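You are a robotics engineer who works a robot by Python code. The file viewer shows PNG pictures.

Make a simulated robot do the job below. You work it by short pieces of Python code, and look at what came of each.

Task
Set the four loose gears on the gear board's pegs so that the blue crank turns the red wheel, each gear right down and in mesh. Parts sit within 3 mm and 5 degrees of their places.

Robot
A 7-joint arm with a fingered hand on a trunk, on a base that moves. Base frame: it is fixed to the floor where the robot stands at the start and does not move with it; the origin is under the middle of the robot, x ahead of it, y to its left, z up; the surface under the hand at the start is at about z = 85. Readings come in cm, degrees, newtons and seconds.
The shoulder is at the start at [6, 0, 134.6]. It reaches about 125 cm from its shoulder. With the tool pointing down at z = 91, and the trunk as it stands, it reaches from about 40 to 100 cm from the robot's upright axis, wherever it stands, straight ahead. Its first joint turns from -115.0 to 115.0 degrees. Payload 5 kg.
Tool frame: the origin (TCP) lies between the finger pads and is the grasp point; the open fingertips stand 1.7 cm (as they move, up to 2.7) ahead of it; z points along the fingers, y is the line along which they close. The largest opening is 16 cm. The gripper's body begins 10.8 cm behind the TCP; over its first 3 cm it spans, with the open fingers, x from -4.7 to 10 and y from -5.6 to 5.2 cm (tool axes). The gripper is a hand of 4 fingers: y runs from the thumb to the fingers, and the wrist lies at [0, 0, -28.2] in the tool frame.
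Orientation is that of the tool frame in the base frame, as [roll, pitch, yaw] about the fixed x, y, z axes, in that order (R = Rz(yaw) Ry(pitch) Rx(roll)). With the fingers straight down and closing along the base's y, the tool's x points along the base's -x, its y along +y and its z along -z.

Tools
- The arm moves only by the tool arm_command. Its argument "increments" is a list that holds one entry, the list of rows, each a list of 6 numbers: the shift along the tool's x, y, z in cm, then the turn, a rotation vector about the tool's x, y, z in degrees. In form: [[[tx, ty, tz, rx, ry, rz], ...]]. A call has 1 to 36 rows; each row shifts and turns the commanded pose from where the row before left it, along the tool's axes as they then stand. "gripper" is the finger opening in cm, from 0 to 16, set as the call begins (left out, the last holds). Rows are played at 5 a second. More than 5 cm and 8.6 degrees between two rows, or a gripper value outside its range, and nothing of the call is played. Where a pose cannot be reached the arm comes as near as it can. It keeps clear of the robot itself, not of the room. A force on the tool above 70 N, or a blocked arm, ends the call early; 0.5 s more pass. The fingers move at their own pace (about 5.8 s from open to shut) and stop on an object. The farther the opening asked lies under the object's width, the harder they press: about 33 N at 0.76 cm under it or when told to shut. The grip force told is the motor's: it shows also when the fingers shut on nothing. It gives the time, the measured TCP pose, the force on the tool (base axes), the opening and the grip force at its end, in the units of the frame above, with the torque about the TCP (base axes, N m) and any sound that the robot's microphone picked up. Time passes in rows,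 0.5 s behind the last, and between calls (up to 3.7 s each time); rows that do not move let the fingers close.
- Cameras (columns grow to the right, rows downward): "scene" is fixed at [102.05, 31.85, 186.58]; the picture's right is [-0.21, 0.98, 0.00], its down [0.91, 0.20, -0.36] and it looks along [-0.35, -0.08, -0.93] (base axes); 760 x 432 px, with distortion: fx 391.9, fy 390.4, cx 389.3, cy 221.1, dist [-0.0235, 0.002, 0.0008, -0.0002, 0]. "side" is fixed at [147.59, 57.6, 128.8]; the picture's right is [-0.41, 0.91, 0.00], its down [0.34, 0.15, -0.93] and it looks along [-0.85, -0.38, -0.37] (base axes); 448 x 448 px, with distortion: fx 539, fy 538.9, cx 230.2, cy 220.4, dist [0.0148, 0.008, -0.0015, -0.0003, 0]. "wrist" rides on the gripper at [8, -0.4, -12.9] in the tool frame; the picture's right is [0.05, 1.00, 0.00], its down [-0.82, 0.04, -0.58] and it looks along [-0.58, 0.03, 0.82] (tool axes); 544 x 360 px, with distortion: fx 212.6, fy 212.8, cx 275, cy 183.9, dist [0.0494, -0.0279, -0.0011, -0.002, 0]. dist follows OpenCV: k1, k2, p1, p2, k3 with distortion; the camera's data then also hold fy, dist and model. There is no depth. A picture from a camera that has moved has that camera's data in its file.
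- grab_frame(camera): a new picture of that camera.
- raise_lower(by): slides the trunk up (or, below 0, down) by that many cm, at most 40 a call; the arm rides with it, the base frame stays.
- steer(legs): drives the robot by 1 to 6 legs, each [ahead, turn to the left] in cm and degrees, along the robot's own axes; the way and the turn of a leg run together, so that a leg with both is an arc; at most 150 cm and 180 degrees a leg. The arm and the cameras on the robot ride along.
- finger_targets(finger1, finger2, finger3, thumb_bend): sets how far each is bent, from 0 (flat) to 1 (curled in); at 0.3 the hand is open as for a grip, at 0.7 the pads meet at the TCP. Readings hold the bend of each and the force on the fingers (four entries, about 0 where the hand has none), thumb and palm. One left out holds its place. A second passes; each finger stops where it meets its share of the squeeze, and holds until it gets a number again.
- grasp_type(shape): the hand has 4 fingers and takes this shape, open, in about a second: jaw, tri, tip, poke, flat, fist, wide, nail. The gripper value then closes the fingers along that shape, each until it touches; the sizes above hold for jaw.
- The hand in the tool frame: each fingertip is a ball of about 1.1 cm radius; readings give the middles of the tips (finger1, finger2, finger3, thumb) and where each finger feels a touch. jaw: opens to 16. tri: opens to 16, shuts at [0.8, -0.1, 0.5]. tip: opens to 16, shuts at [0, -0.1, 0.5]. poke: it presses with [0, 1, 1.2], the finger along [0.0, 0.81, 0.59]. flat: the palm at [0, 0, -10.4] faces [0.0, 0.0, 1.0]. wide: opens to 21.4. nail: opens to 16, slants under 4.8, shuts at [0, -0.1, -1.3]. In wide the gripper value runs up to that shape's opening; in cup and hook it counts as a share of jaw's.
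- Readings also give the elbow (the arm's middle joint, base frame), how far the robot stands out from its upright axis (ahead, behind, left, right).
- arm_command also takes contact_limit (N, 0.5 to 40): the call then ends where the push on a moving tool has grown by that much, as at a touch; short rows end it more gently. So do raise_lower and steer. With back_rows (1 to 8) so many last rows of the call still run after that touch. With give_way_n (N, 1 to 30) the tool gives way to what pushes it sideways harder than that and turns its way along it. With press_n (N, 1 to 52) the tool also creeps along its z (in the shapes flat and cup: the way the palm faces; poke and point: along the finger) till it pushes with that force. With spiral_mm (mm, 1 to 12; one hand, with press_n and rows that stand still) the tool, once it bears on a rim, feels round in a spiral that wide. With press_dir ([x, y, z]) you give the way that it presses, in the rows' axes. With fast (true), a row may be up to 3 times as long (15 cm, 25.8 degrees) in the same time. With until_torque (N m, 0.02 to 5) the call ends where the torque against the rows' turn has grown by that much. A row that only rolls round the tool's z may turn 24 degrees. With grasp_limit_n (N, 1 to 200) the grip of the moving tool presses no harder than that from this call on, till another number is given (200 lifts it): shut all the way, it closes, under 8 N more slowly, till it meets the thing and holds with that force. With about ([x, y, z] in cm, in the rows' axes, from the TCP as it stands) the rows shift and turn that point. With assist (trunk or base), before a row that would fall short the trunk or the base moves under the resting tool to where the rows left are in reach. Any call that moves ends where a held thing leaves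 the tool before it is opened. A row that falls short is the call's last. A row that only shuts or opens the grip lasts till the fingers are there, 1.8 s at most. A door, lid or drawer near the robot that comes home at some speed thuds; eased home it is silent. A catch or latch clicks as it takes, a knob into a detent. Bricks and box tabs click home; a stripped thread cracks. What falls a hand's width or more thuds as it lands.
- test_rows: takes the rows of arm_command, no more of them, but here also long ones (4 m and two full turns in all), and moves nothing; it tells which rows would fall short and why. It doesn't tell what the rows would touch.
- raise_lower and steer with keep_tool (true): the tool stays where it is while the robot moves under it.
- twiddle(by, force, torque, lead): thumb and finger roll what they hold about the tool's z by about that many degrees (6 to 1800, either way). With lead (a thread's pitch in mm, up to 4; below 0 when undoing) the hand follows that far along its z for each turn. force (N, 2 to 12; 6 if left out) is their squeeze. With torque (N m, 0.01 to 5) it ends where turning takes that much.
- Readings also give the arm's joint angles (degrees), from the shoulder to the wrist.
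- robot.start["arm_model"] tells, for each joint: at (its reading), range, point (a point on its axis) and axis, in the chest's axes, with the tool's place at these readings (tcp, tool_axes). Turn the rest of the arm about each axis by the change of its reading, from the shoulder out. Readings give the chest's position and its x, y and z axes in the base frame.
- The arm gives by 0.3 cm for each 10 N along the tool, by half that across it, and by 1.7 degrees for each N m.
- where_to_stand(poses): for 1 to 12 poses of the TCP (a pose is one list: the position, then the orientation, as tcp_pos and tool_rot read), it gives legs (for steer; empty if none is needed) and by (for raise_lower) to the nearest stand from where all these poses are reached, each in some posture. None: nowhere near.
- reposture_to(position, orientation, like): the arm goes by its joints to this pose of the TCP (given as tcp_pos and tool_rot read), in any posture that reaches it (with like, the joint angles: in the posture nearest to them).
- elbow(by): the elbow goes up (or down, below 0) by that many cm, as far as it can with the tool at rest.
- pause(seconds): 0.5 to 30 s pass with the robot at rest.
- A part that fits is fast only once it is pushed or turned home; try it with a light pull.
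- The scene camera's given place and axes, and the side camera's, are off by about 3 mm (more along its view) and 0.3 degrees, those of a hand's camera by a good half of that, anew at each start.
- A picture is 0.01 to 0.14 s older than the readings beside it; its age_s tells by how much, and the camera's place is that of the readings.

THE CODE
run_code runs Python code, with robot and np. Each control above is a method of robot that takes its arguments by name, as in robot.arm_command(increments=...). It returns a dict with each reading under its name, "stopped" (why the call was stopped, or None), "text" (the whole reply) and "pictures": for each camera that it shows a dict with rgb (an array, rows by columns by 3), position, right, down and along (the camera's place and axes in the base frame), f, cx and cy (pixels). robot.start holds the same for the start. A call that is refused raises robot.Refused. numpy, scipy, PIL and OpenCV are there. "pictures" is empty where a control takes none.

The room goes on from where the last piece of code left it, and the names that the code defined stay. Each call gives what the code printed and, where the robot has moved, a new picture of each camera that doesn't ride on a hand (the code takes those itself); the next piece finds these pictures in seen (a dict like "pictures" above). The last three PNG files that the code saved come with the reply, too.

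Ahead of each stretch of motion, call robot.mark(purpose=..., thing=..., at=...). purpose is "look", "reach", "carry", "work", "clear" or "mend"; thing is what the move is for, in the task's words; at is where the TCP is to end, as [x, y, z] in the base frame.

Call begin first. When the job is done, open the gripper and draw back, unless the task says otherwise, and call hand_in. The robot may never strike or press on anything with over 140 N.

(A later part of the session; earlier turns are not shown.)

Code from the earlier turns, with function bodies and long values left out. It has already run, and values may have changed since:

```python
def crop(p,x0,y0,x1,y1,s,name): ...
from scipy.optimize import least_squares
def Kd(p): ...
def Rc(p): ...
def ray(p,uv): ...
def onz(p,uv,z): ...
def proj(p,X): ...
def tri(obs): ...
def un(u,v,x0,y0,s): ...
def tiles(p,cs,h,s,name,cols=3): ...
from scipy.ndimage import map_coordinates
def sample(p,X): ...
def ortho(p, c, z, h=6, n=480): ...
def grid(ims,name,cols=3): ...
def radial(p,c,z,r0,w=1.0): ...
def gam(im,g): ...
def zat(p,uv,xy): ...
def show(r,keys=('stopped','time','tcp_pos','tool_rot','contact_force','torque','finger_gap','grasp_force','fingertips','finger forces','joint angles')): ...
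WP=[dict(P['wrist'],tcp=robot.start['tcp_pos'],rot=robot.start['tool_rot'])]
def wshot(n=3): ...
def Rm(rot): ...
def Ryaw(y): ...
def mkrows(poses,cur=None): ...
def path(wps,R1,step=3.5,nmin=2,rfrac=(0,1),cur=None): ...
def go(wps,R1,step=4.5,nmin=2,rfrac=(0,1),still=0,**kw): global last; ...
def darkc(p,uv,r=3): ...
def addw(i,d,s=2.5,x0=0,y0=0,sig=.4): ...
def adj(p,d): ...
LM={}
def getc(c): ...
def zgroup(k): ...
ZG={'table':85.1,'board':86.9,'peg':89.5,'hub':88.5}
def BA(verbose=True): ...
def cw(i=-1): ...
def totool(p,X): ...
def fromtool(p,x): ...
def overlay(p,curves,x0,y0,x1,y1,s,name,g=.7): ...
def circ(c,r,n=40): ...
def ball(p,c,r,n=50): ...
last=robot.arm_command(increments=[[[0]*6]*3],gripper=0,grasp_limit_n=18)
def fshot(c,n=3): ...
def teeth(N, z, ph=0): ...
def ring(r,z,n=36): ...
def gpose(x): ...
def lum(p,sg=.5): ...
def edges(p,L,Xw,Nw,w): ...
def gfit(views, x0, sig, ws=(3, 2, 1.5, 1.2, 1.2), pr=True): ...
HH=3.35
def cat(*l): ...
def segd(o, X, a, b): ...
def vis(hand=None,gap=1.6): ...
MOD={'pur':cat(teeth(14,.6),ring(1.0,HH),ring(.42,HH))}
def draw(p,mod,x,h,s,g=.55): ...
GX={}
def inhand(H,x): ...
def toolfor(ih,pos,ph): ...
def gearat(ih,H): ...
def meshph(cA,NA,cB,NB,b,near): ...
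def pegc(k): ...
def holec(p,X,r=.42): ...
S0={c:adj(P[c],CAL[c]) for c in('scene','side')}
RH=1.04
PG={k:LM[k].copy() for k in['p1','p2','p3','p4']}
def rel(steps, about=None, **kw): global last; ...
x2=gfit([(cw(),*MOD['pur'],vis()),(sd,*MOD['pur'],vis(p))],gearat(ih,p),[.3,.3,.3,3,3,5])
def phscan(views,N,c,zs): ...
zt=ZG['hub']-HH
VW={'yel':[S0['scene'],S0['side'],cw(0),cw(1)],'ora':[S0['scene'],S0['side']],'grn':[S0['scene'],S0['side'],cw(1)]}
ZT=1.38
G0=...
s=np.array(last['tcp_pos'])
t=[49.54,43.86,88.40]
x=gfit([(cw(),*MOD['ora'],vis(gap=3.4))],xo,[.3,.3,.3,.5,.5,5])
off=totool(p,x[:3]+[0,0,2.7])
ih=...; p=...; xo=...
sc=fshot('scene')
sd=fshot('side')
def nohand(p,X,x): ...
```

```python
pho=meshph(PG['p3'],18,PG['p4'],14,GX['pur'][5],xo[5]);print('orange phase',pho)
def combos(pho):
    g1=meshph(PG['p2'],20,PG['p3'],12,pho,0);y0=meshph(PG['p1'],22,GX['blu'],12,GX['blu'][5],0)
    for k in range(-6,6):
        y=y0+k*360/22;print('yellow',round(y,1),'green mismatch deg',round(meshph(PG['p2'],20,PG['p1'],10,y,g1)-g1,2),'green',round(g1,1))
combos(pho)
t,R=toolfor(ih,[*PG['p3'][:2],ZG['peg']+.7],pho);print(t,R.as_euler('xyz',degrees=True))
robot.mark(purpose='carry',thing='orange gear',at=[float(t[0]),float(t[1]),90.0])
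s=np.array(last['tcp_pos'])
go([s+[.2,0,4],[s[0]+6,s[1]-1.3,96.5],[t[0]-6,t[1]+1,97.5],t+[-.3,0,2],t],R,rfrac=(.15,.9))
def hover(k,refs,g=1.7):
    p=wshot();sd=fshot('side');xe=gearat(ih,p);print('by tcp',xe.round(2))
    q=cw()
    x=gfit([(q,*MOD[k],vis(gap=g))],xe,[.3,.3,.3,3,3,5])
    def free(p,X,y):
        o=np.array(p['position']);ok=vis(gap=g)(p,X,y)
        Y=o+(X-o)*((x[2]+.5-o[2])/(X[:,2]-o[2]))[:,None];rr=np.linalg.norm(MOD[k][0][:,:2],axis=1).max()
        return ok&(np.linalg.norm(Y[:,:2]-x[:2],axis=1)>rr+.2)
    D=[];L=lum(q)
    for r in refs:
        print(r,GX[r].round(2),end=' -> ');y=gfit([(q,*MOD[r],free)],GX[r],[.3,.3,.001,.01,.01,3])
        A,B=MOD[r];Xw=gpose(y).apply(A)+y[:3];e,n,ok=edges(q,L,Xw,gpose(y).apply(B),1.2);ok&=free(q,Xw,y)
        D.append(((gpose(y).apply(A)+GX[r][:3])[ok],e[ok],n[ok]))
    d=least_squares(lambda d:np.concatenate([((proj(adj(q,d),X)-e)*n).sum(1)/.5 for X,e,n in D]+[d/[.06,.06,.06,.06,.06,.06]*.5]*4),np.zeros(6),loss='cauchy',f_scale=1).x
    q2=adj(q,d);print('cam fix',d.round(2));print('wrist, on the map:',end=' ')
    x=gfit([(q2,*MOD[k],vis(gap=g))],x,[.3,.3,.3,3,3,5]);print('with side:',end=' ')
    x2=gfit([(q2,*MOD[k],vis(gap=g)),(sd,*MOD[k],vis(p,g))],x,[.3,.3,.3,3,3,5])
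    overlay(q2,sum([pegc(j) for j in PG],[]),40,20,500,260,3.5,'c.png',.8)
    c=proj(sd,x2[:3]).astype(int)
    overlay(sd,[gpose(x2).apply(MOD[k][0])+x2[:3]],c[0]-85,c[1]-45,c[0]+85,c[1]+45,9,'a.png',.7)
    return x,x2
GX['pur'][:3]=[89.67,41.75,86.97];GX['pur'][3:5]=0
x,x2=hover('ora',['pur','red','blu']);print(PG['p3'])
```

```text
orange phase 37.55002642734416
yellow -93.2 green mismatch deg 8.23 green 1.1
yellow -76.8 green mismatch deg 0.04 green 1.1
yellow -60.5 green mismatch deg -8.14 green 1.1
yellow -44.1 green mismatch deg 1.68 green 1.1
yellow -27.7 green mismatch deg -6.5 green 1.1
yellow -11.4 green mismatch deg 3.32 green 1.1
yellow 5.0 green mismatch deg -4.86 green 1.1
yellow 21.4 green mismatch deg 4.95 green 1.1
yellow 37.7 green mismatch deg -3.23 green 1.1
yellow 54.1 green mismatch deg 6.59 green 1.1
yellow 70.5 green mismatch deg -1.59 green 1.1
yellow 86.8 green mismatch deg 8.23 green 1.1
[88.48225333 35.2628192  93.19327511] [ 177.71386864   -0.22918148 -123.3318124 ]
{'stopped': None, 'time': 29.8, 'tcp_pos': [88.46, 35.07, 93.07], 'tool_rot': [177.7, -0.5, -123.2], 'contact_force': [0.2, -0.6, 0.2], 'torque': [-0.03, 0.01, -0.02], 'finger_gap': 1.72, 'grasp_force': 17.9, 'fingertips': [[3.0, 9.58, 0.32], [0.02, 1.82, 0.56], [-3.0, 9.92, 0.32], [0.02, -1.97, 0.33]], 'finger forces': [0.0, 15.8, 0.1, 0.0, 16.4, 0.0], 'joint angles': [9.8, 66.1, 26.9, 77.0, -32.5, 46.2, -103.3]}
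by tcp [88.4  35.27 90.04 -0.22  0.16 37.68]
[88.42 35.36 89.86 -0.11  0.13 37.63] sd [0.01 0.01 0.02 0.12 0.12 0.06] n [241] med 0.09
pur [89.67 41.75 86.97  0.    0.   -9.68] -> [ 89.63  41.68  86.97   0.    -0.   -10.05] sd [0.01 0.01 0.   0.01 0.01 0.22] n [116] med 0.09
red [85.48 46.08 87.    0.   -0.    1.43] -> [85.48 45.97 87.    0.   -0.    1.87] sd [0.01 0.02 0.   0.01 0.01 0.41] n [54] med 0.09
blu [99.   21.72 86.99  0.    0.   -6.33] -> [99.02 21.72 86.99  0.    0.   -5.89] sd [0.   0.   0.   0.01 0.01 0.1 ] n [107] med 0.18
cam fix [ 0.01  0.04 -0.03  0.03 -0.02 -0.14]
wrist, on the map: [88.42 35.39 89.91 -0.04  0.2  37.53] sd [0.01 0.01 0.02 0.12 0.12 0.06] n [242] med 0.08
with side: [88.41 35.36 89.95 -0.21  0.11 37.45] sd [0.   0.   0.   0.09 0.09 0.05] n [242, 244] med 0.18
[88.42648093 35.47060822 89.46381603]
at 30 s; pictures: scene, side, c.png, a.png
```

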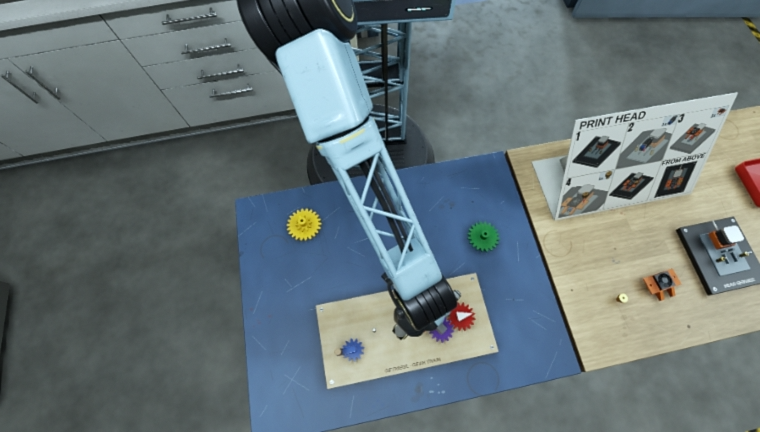

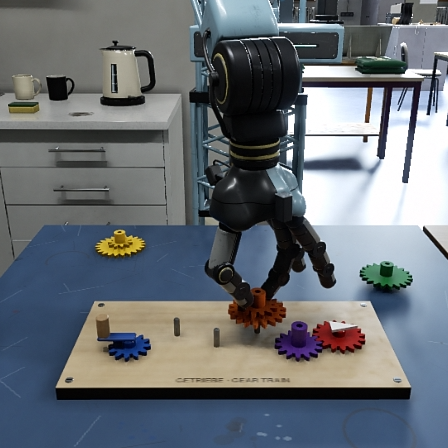

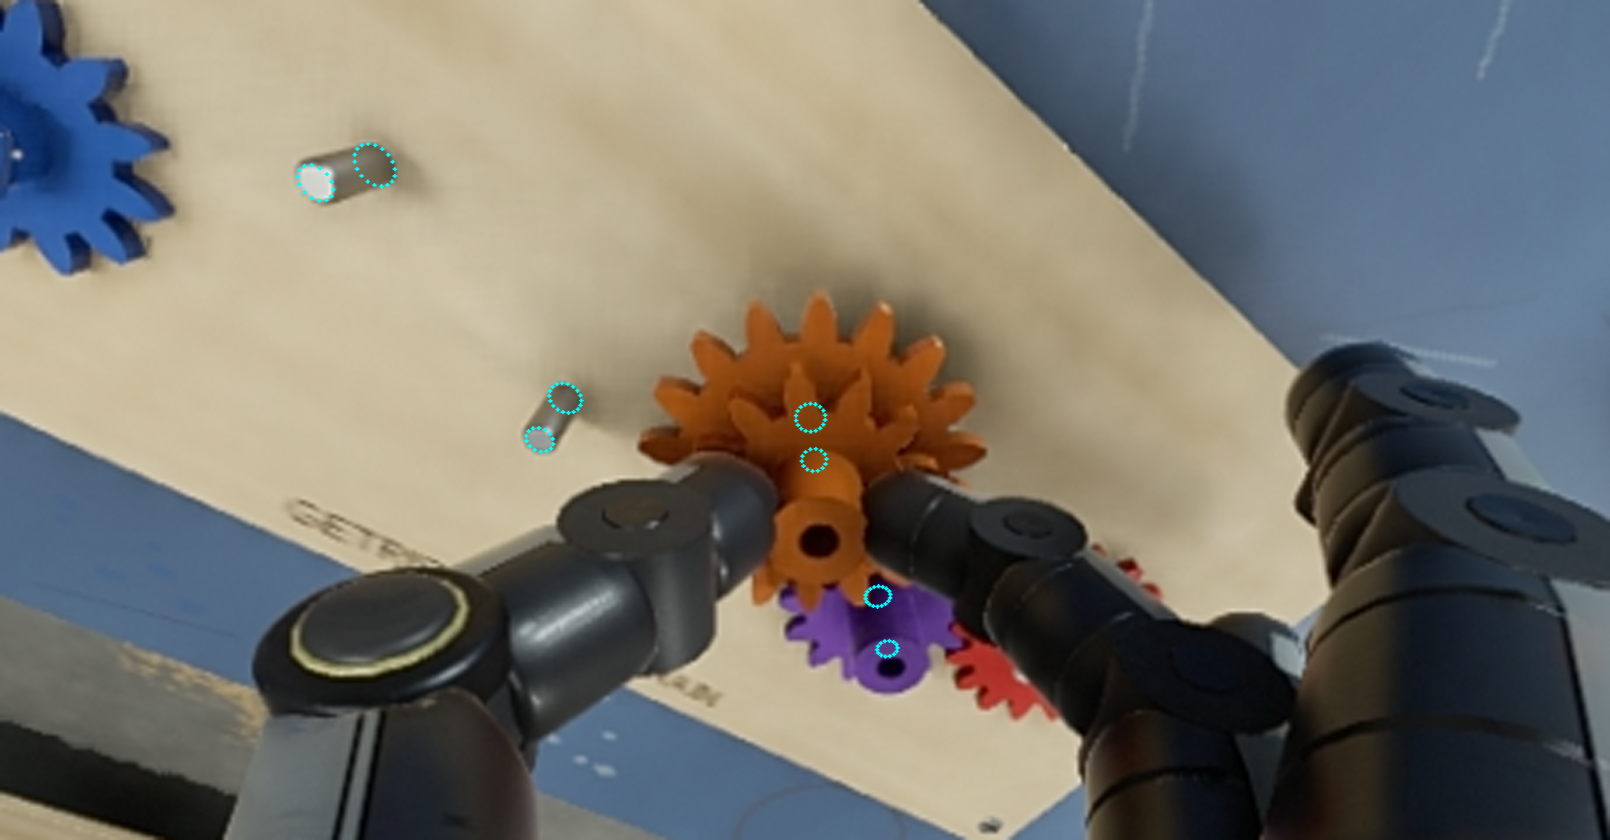

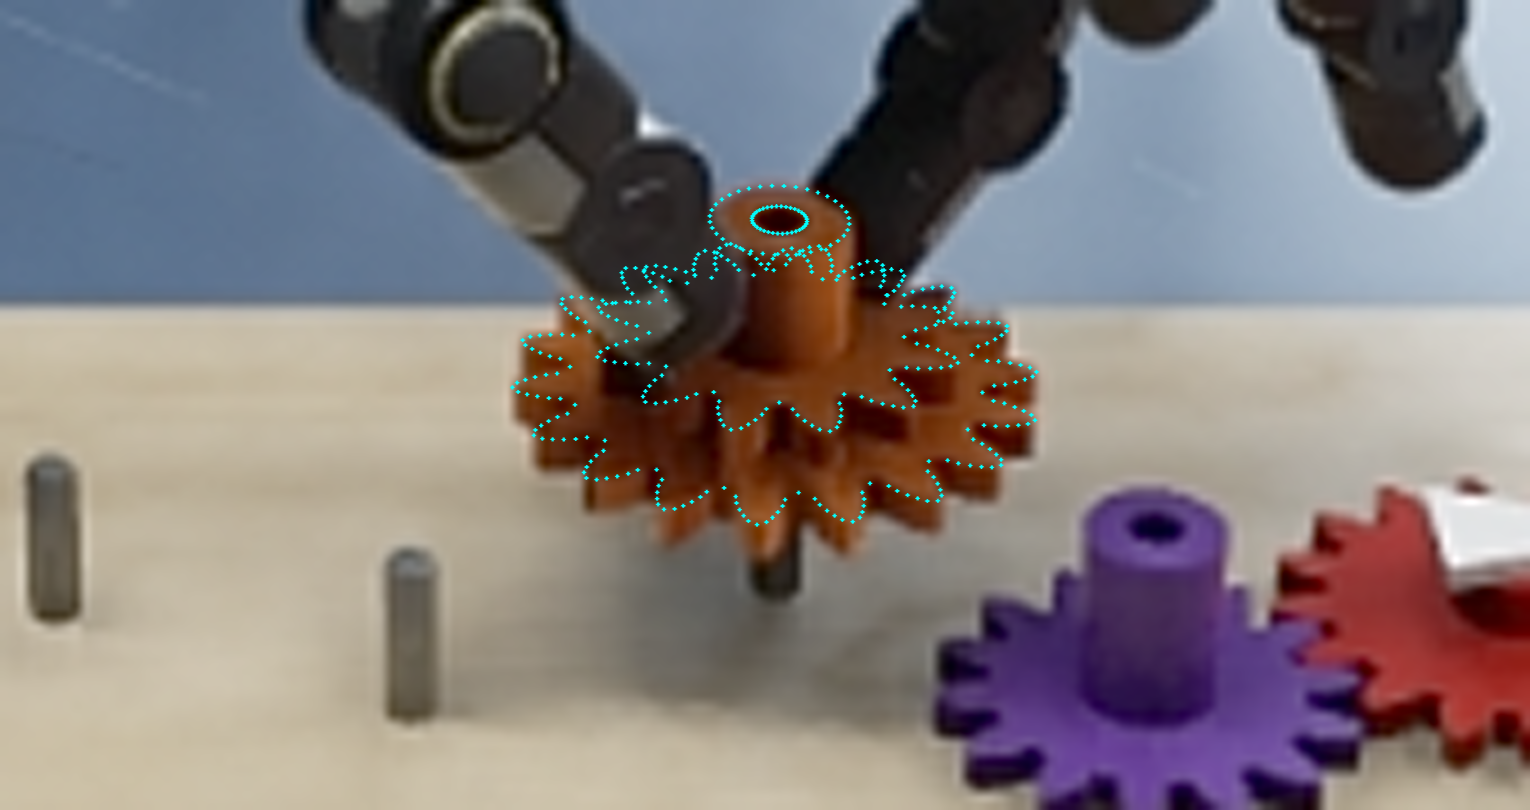

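```python
ih=inhand(WP[-1],x2)
rel([[.01,.10,-.2]]+[[0,0,-.2]]*4+[[0,0,-.3]]*4+[[0,0,-.18]]*5,contact_limit=6)
x,x2=hover('ora',['pur','blu'])
```

```text
{'stopped': None, 'time': 32.9, 'tcp_pos': [88.5, 35.3, 90.22], 'tool_rot': [177.8, -0.3, -123.2], 'contact_force': [-0.2, -0.4, 0.4], 'torque': [0.02, 0.02, -0.02], 'finger_gap': 1.71, 'grasp_force': 18.1, 'fingertips': [[3.0, 9.58, 0.32], [0.02, 1.82, 0.56], [-3.0, 9.92, 0.32], [-0.03, -1.94, 0.27]], 'finger forces': [0.0, 15.9, 0.0, 0.0, 17.9, 0.1], 'joint angles': [9.1, 68.6, 26.1, 75.8, -33.1, 44.7, -103.1]}
by tcp [88.46 35.6  87.1  -0.1  -0.09 37.45]
[88.39 35.37 86.94  0.15  0.16 37.41] sd [0.01 0.01 0.02 0.12 0.12 0.06] n [234] med 0.08
pur [89.67 41.75 86.97  0.    0.   -9.68] -> [ 89.64  41.58  86.97   0.    -0.   -10.  ] sd [0.   0.01 0.   0.01 0.01 0.14] n [158] med 0.08
blu [99.   21.72 86.99  0.    0.   -6.33] -> [98.98 21.6  86.99  0.    0.   -5.99] sd [0.01 0.   0.   0.01 0.01 0.11] n [72] med 0.08
cam fix [ 0.05  0.11  0.04  0.02 -0.03 -0.04]
wrist, on the map: [88.4  35.5  86.97  0.19  0.2  37.39] sd [0.01 0.01 0.02 0.12 0.11 0.06] n [229] med 0.08
with side: [88.4  35.49 86.99  0.01  0.16 37.32] sd [0.   0.   0.   0.09 0.09 0.05] n [231, 244] med 0.17
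at 33 s; pictures: scene, side, c.png, a.png
```

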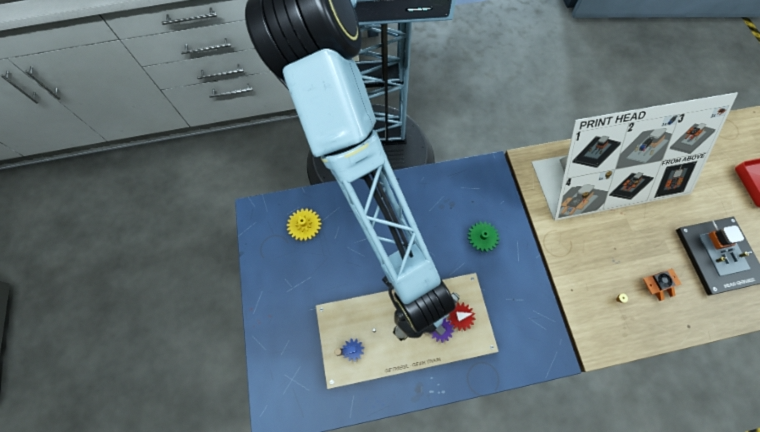

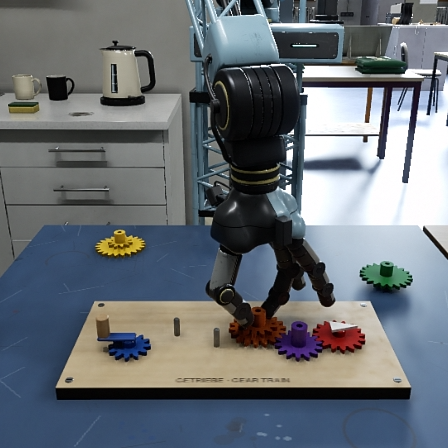

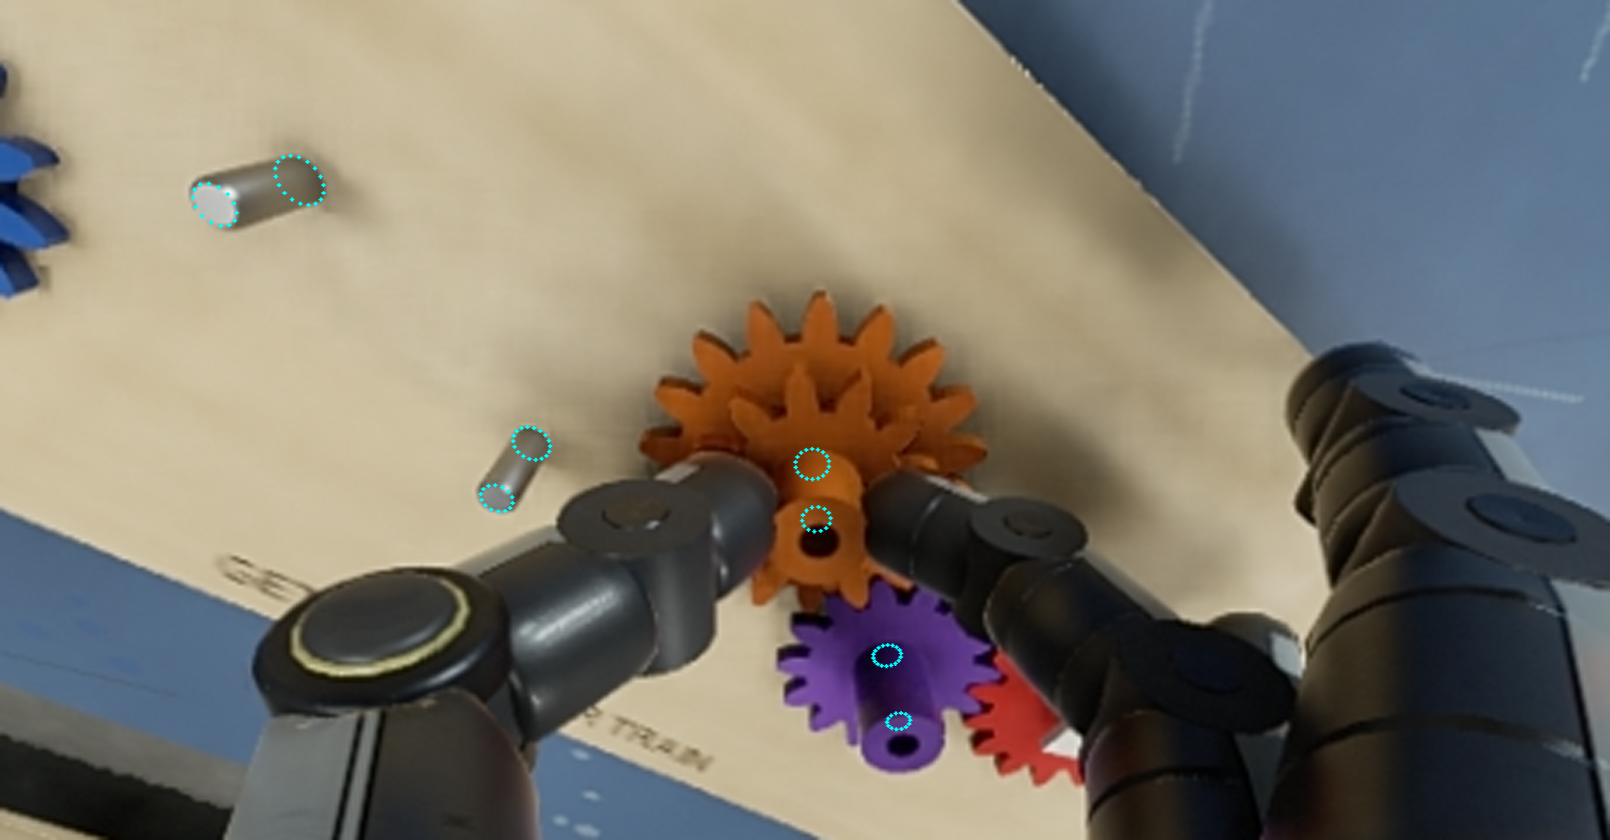

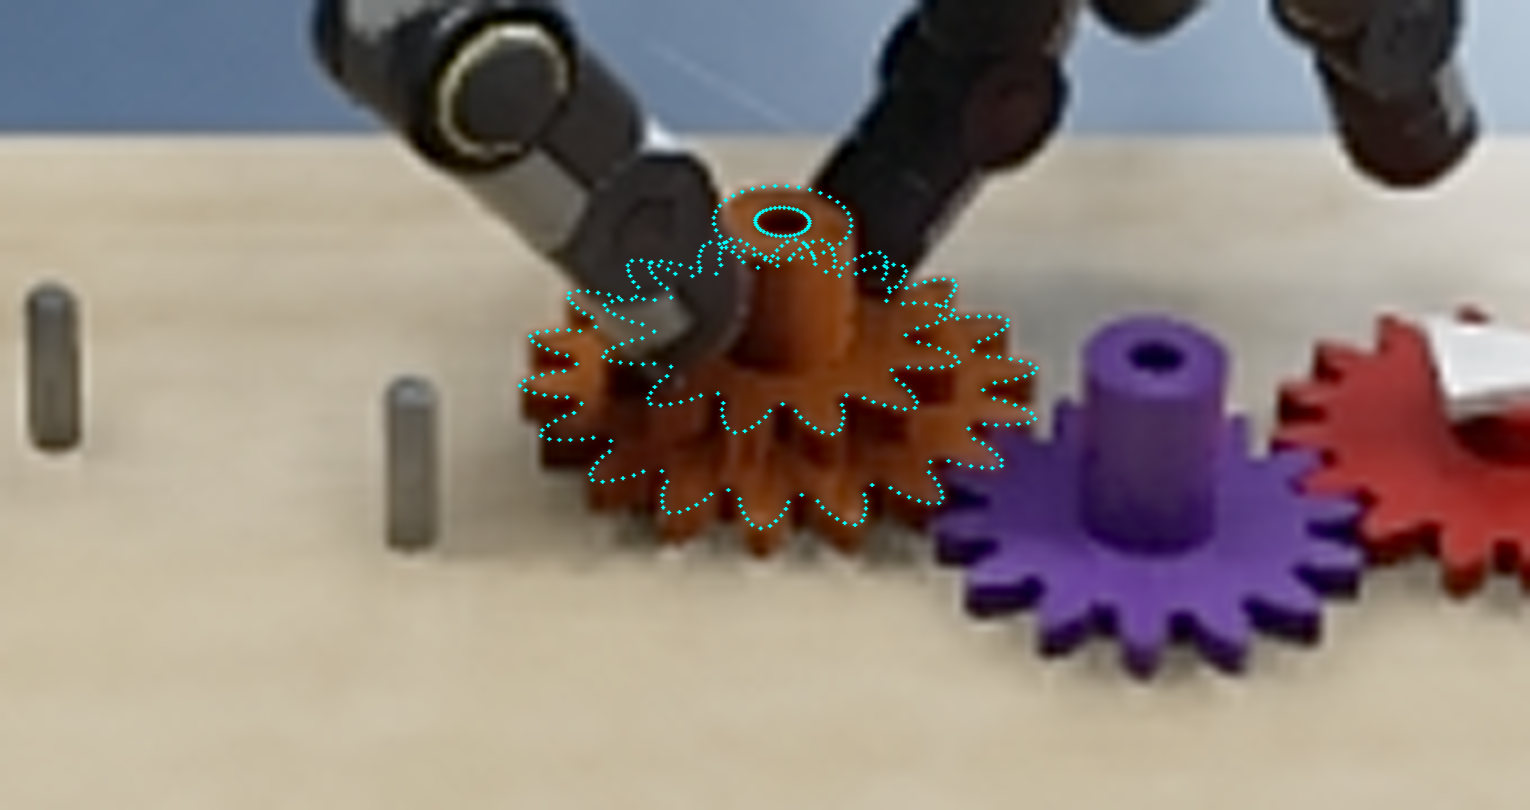

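```python
GX['ora']=np.r_[88.42,35.48,86.97,0,0,x2[5]]
s=np.array(last['tcp_pos']);t=[*G0['yel'][:2],92.5];Ry=Rm([178.2,0,-123])
wp=lambda s:[s+[0,0,3.5],s+[-2,-3.8,7],[t[0]+3,t[1]+5.5,97],t]
tr=robot.test_rows(increments=[mkrows(path(wp(s),Ry,4.5))]);print(tr['text'])
```

```text
every row is in reach
fingertips at the last pose, as now bent (base frame): [[60.0, 2.8, 92.3], [68.2, 1.0, 91.8], [63.0, 8.0, 92.4], [71.4, -1.0, 92.0]]
at 33 s; pictures: scene, side
```

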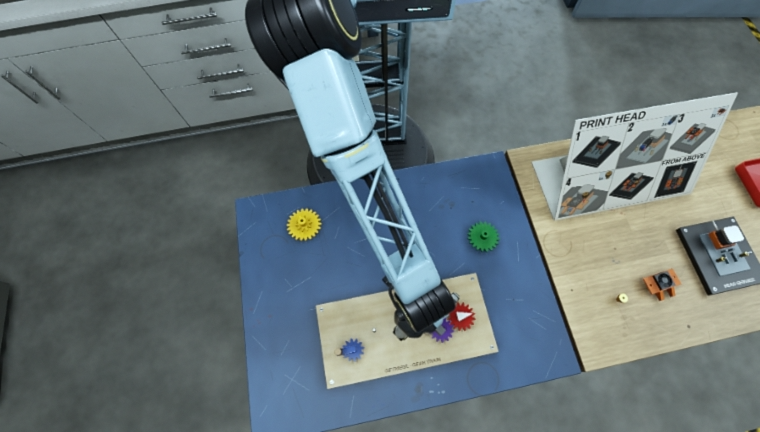

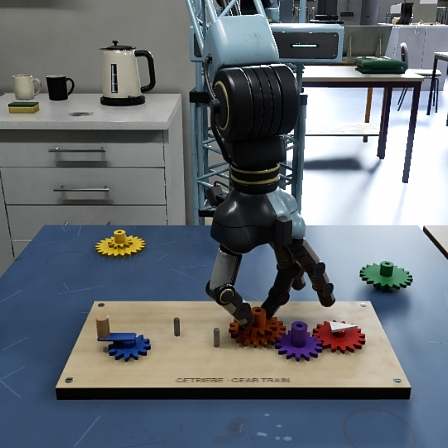

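```python
robot.mark(purpose='clear',thing='orange gear',at=[float(s[0]),float(s[1]),94.0])
rel([[0,0,0]],gripper=3.4)
s=np.array(last['tcp_pos'])
robot.mark(purpose='reach',thing='yellow gear',at=[float(t[0]),float(t[1]),88.4])
go(wp(s),Ry,gripper=4.0)
p=wshot();crop(gam(p['rgb'],.8),0,0,544,360,2.5,'c.png')
xy=gfit([(cw(),*MOD['yel'],vis(gap=4))],G0['yel'],[.3,.3,.001,.01,.01,5])
xy2=gfit([(cw(),*MOD['yel'],vis(gap=4))],xy,[.3,.3,.3,2,2,5])
grid([draw(cw(),MOD['yel'],xy,60,8,1)],'a.png',1)
sc=fshot('scene');sd=fshot('side')
for k in('ora','pur'): print(k,end=' ');gfit([(sc,*MOD[k],nohand),(sd,*MOD[k],nohand)],GX[k],[.3,.3,.3,1,1,5])
```

```text
{'stopped': None, 'time': 34.6, 'tcp_pos': [88.49, 35.3, 90.2], 'tool_rot': [177.6, -0.5, -123.2], 'contact_force': [0.3, -0.5, -0.3], 'torque': [-0.02, 0.01, 0.03], 'finger_gap': 3.61, 'grasp_force': 0.0, 'fingertips': [[3.04, 12.4, -1.35], [0.06, 2.67, 0.63], [-2.95, 12.17, -1.19], [-0.03, -3.02, 0.36]], 'finger forces': [0.1, 0.0, 0.0, 0.0, 0.0, 0.0], 'joint angles': [9.1, 68.6, 26.1, 75.8, -33.1, 44.7, -103.1]}
{'stopped': None, 'time': 38.3, 'tcp_pos': [69.71, 0.11, 92.3], 'tool_rot': [178.2, 0.2, -123.2], 'contact_force': [-0.5, -0.5, 0.6], 'torque': [0.02, 0.03, -0.01], 'finger_gap': 4.13, 'grasp_force': 0.0, 'fingertips': [[2.95, 12.42, -1.49], [0.0, 3.06, 0.62], [-2.95, 12.17, -1.19], [-0.02, -3.35, 0.32]], 'finger forces': [0.0, 0.0, 0.0, 0.0, 0.0, 0.0], 'joint angles': [36.2, 49.9, 17.5, 119.7, -43.4, 18.2, -112.2]}
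[69.93  0.05 85.25 -0.    0.    6.73] sd [0.   0.   0.   0.01 0.01 0.04] n [364] med 0.17
[69.94  0.08 85.19  0.36 -0.17  6.74] sd [0.01 0.01 0.02 0.1  0.11 0.04] n [365] med 0.17
ora [88.42 35.48 87.   -0.05 -0.12 37.37] sd [0.01 0.01 0.01 0.12 0.12 0.09] n [356, 371] med 0.2
pur [89.66 41.72 86.99 -0.31 -0.08 -9.58] sd [0.01 0.01 0.01 0.16 0.16 0.14] n [227, 209] med 0.18
at 38 s; pictures: scene, side, c.png, a.png
```

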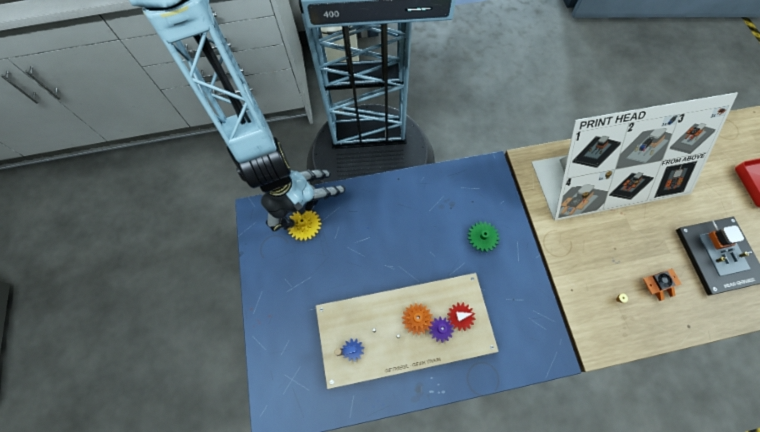

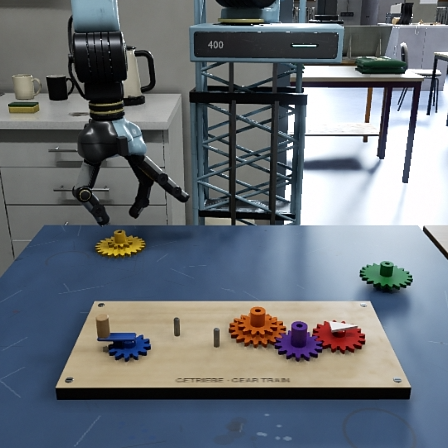

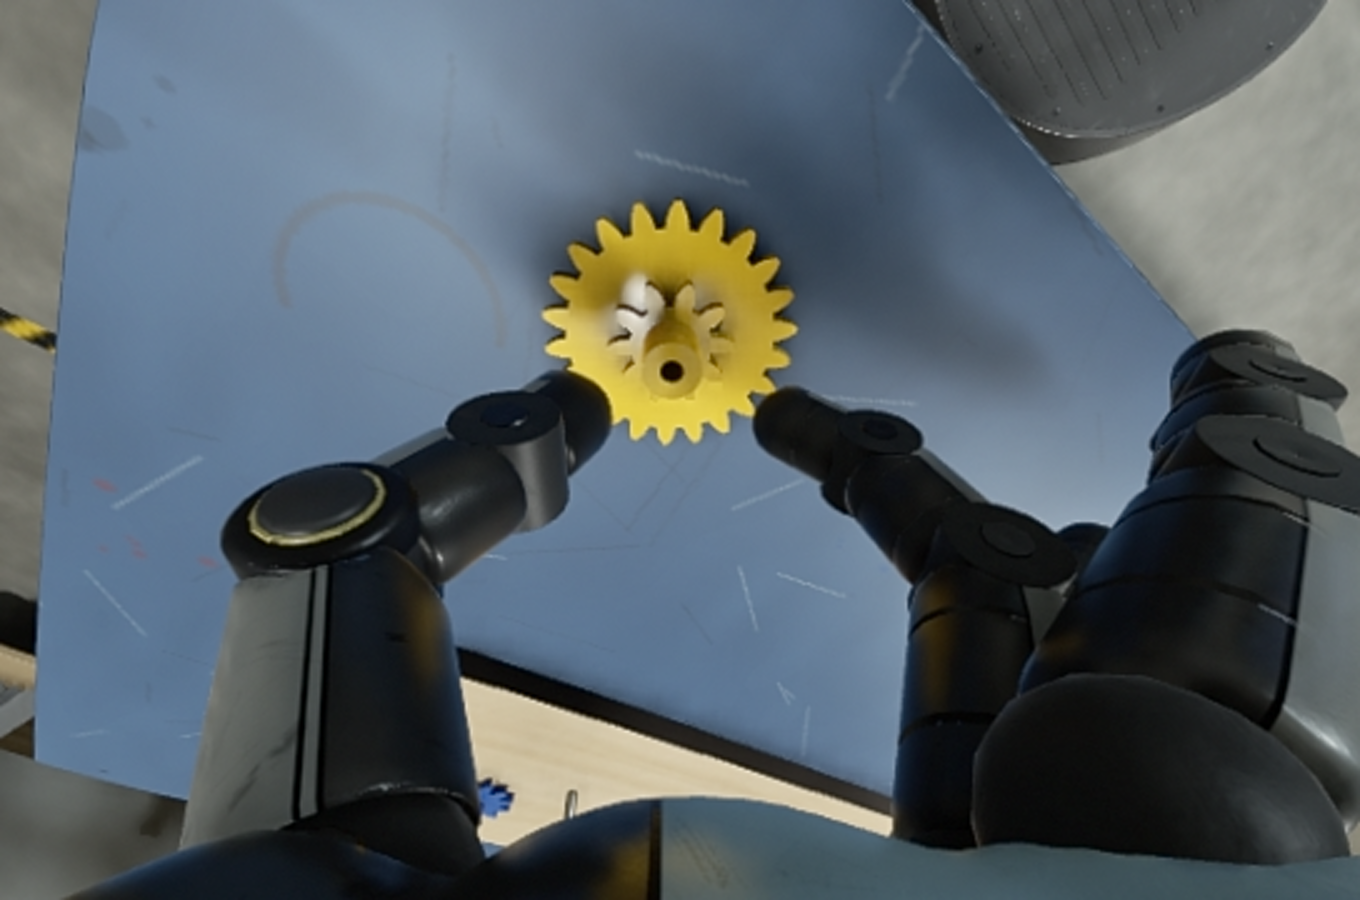

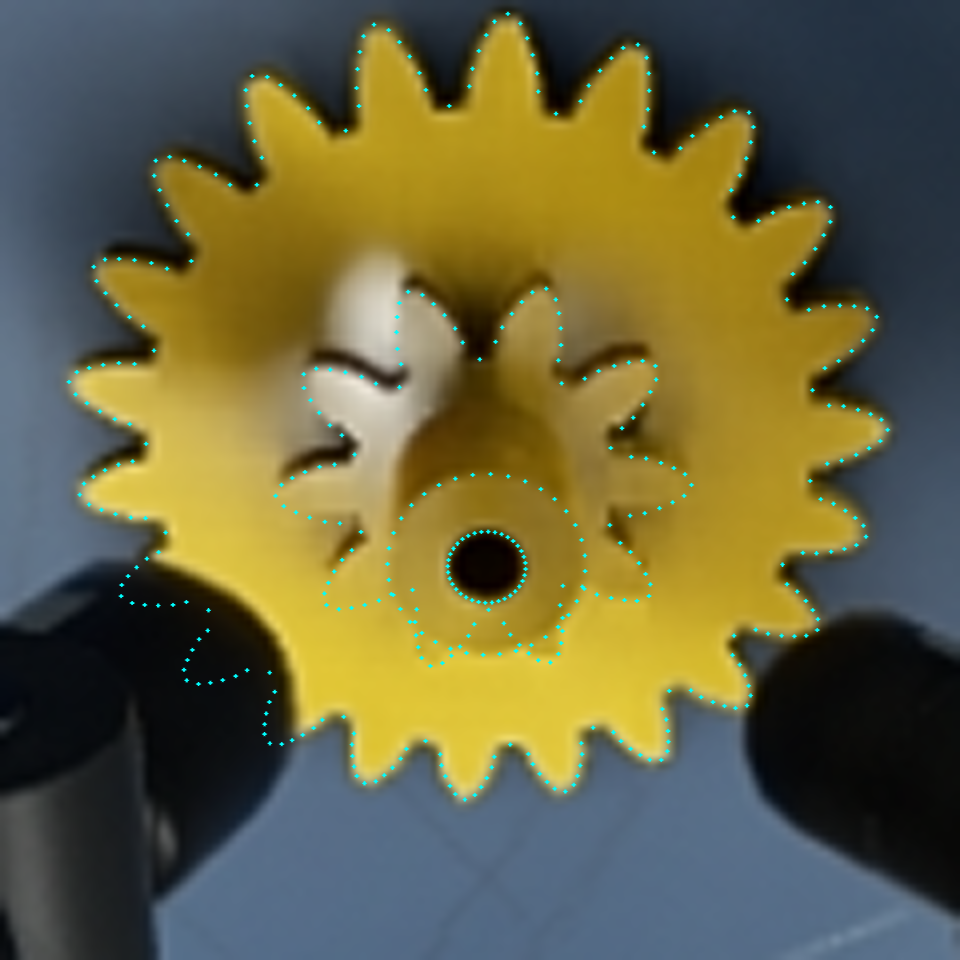

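```python
def pick(k,x,t,R):
    go([t],R,nmin=5,gripper=3.4)
    p=wshot();x=gfit([(cw(),*MOD[k],vis(gap=3.4))],x,[.3,.3,.3,.5,.5,5])
    off=totool(p,x[:3]+[0,0,2.7]);print('in tool',off)
    if abs(off[0])<.28 and abs(off[1])<.45:
        rel([[0,0,0]]*2,gripper=0,grasp_limit_n=18)
        p=wshot();x=gfit([(cw(),*MOD[k],vis())],x,[.3,.3,.3,3,3,5],ws=(4,3,3,2,1.5,1.2,1.2))
    grid([draw(cw(),MOD[k],x,72,7,.7)],'a.png',1)
    return x,inhand(p,x)
xy,ih=pick('yel',xy,[69.92,0.09,88.42],Rm([178.0,0,-123.2]));print(ih[0])
```

```text
{'stopped': None, 'time': 39.8, 'tcp_pos': [69.97, 0.03, 88.34], 'tool_rot': [178.2, 0.1, -123.2], 'contact_force': [0.2, -1.2, -0.3], 'torque': [0.02, 0.02, 0.02], 'finger_gap': 3.44, 'grasp_force': 0.0, 'fingertips': [[2.97, 12.57, -1.52], [0.0, 2.61, 0.6], [-3.04, 12.44, -1.53], [0.0, -2.88, 0.36]], 'finger forces': [0.0, 0.0, 0.0, 0.0, 0.0, 0.1], 'joint angles': [33.6, 54.0, 14.3, 117.8, -45.1, 15.1, -110.5]}
[69.92 -0.07 85.29  0.21 -0.23  6.71] sd [0.   0.01 0.01 0.08 0.09 0.04] n [323] med 0.08
in tool [ 0.11491192 -0.02351472  0.3482223 ]
{'stopped': None, 'time': 41.7, 'tcp_pos': [69.92, 0.09, 88.34], 'tool_rot': [178.2, 0.1, -123.2], 'contact_force': [0.7, -0.3, -0.7], 'torque': [-0.02, 0.0, 0.0], 'finger_gap': 1.85, 'grasp_force': 18.0, 'fingertips': [[3.03, 10.78, -0.14], [0.04, 1.65, 0.46], [-2.98, 10.59, -0.12], [-0.02, -2.06, 0.33]], 'finger forces': [0.0, 15.1, 0.0, 0.1, 15.9, 0.0], 'joint angles': [33.5, 54.0, 14.2, 117.8, -45.1, 15.0, -110.4]}
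[69.81 -0.16 85.25  0.01  1.37 12.02] sd [0.   0.01 0.01 0.09 0.09 0.04] n [290] med 0.17
[ 0.27095633 -0.14455984  3.08591874]
at 42 s; pictures: scene, side, a.png
```

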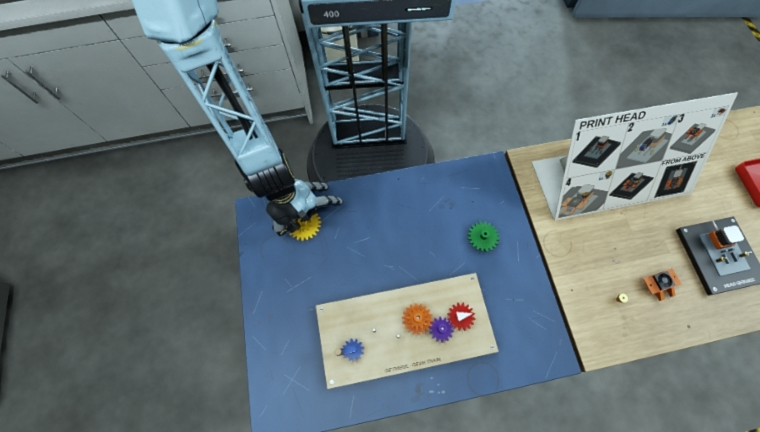

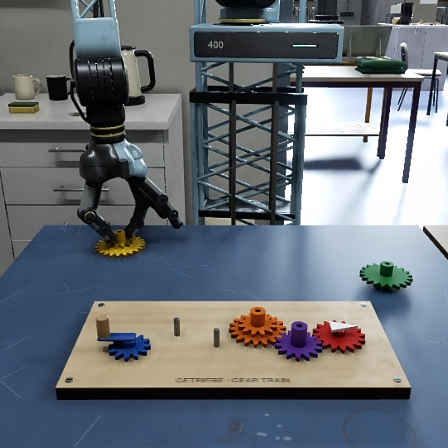

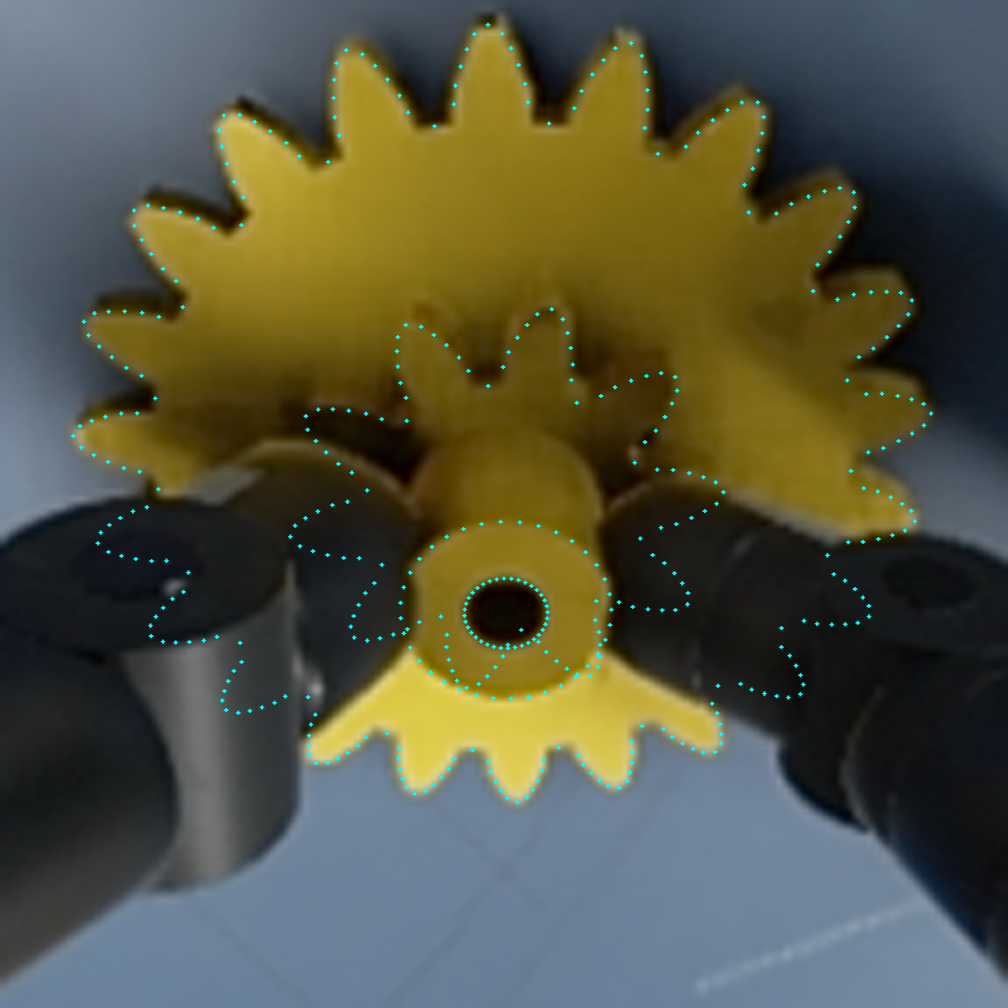

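```python
phy=meshph(PG['p1'],22,GX['blu'],12,-6.2,-76.8)
t,R=toolfor(ih,[*PG['p1'][:2],ZG['peg']+.8],phy);print(phy,t,R.as_euler('xyz',degrees=True))
robot.mark(purpose='carry',thing='yellow gear',at=[float(t[0]),float(t[1]),90.1])
s=np.array(last['tcp_pos'])
go([s+[.1,.1,4],[s[0]+4,s[1]+4.3,96.5],[t[0]-4,t[1]-4.3,97.5],t+[-.2,-.2,2],t],R,rfrac=(.08,.93))
x,x2=hover('yel',['ora','pur','blu','red']);print(PG['p1'])
```

```text
-76.8841567360598 [93.77513598 25.6818329  93.35351659] [179.35189485   0.84159495 147.90866309]
{'stopped': None, 'time': 46.6, 'tcp_pos': [93.66, 25.69, 93.28], 'tool_rot': [179.4, 0.7, 148.2], 'contact_force': [0.6, -0.5, -0.2], 'torque': [0.04, 0.03, -0.02], 'finger_gap': 1.74, 'grasp_force': 18.2, 'fingertips': [[3.0, 10.39, 0.14], [0.02, 1.62, 0.6], [-2.98, 9.58, 0.39], [-0.02, -2.06, 0.33]], 'finger forces': [0.0, 14.9, 0.1, 0.1, 16.2, 0.0], 'joint angles': [3.2, 62.9, 3.9, 76.3, -5.5, 40.1, -38.4]}
by tcp [ 93.4   25.72  90.19   0.03   0.15 -76.59]
[ 93.49  25.65  90.16  -1.49   0.52 -76.3 ] sd [0.01 0.01 0.02 0.1  0.1  0.05] n [249] med 0.17
ora [88.42 35.48 86.97  0.    0.   37.32] -> [88.43 35.64 86.97  0.    0.   37.41] sd [0.   0.   0.   0.01 0.01 0.06] n [192] med 0.18
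pur [89.67 41.75 86.97  0.    0.   -9.68] -> [89.69 41.93 86.97  0.   -0.   -9.9 ] sd [0.01 0.02 0.   0.01 0.01 0.38] n [41] med 0.06
blu [99.   21.72 86.99  0.    0.   -6.33] -> [98.96 21.86 86.99  0.    0.   -5.91] sd [0.02 0.02 0.   0.01 0.01 0.47] n [32] med 0.06
red [85.48 46.08 87.    0.   -0.    1.43] -> [85.32 45.82 87.    0.   -0.   -0.01] sd [0.02 0.02 0.   0.01 0.01 0.06] n [12] med 0.07
cam fix [-0.1   0.04  0.04  0.07  0.06  0.1 ]
wrist, on the map: [ 93.49  25.5   90.16  -1.6    0.52 -76.25] sd [0.01 0.01 0.01 0.1  0.1  0.05] n [252] med 0.17
with side: [ 93.47  25.5   90.19  -1.57   0.57 -76.29] sd [0.   0.   0.01 0.08 0.09 0.04] n [250, 184] med 0.19
[93.52577326 25.7087855  89.46207166]
at 47 s; pictures: scene, side, c.png, a.png
```

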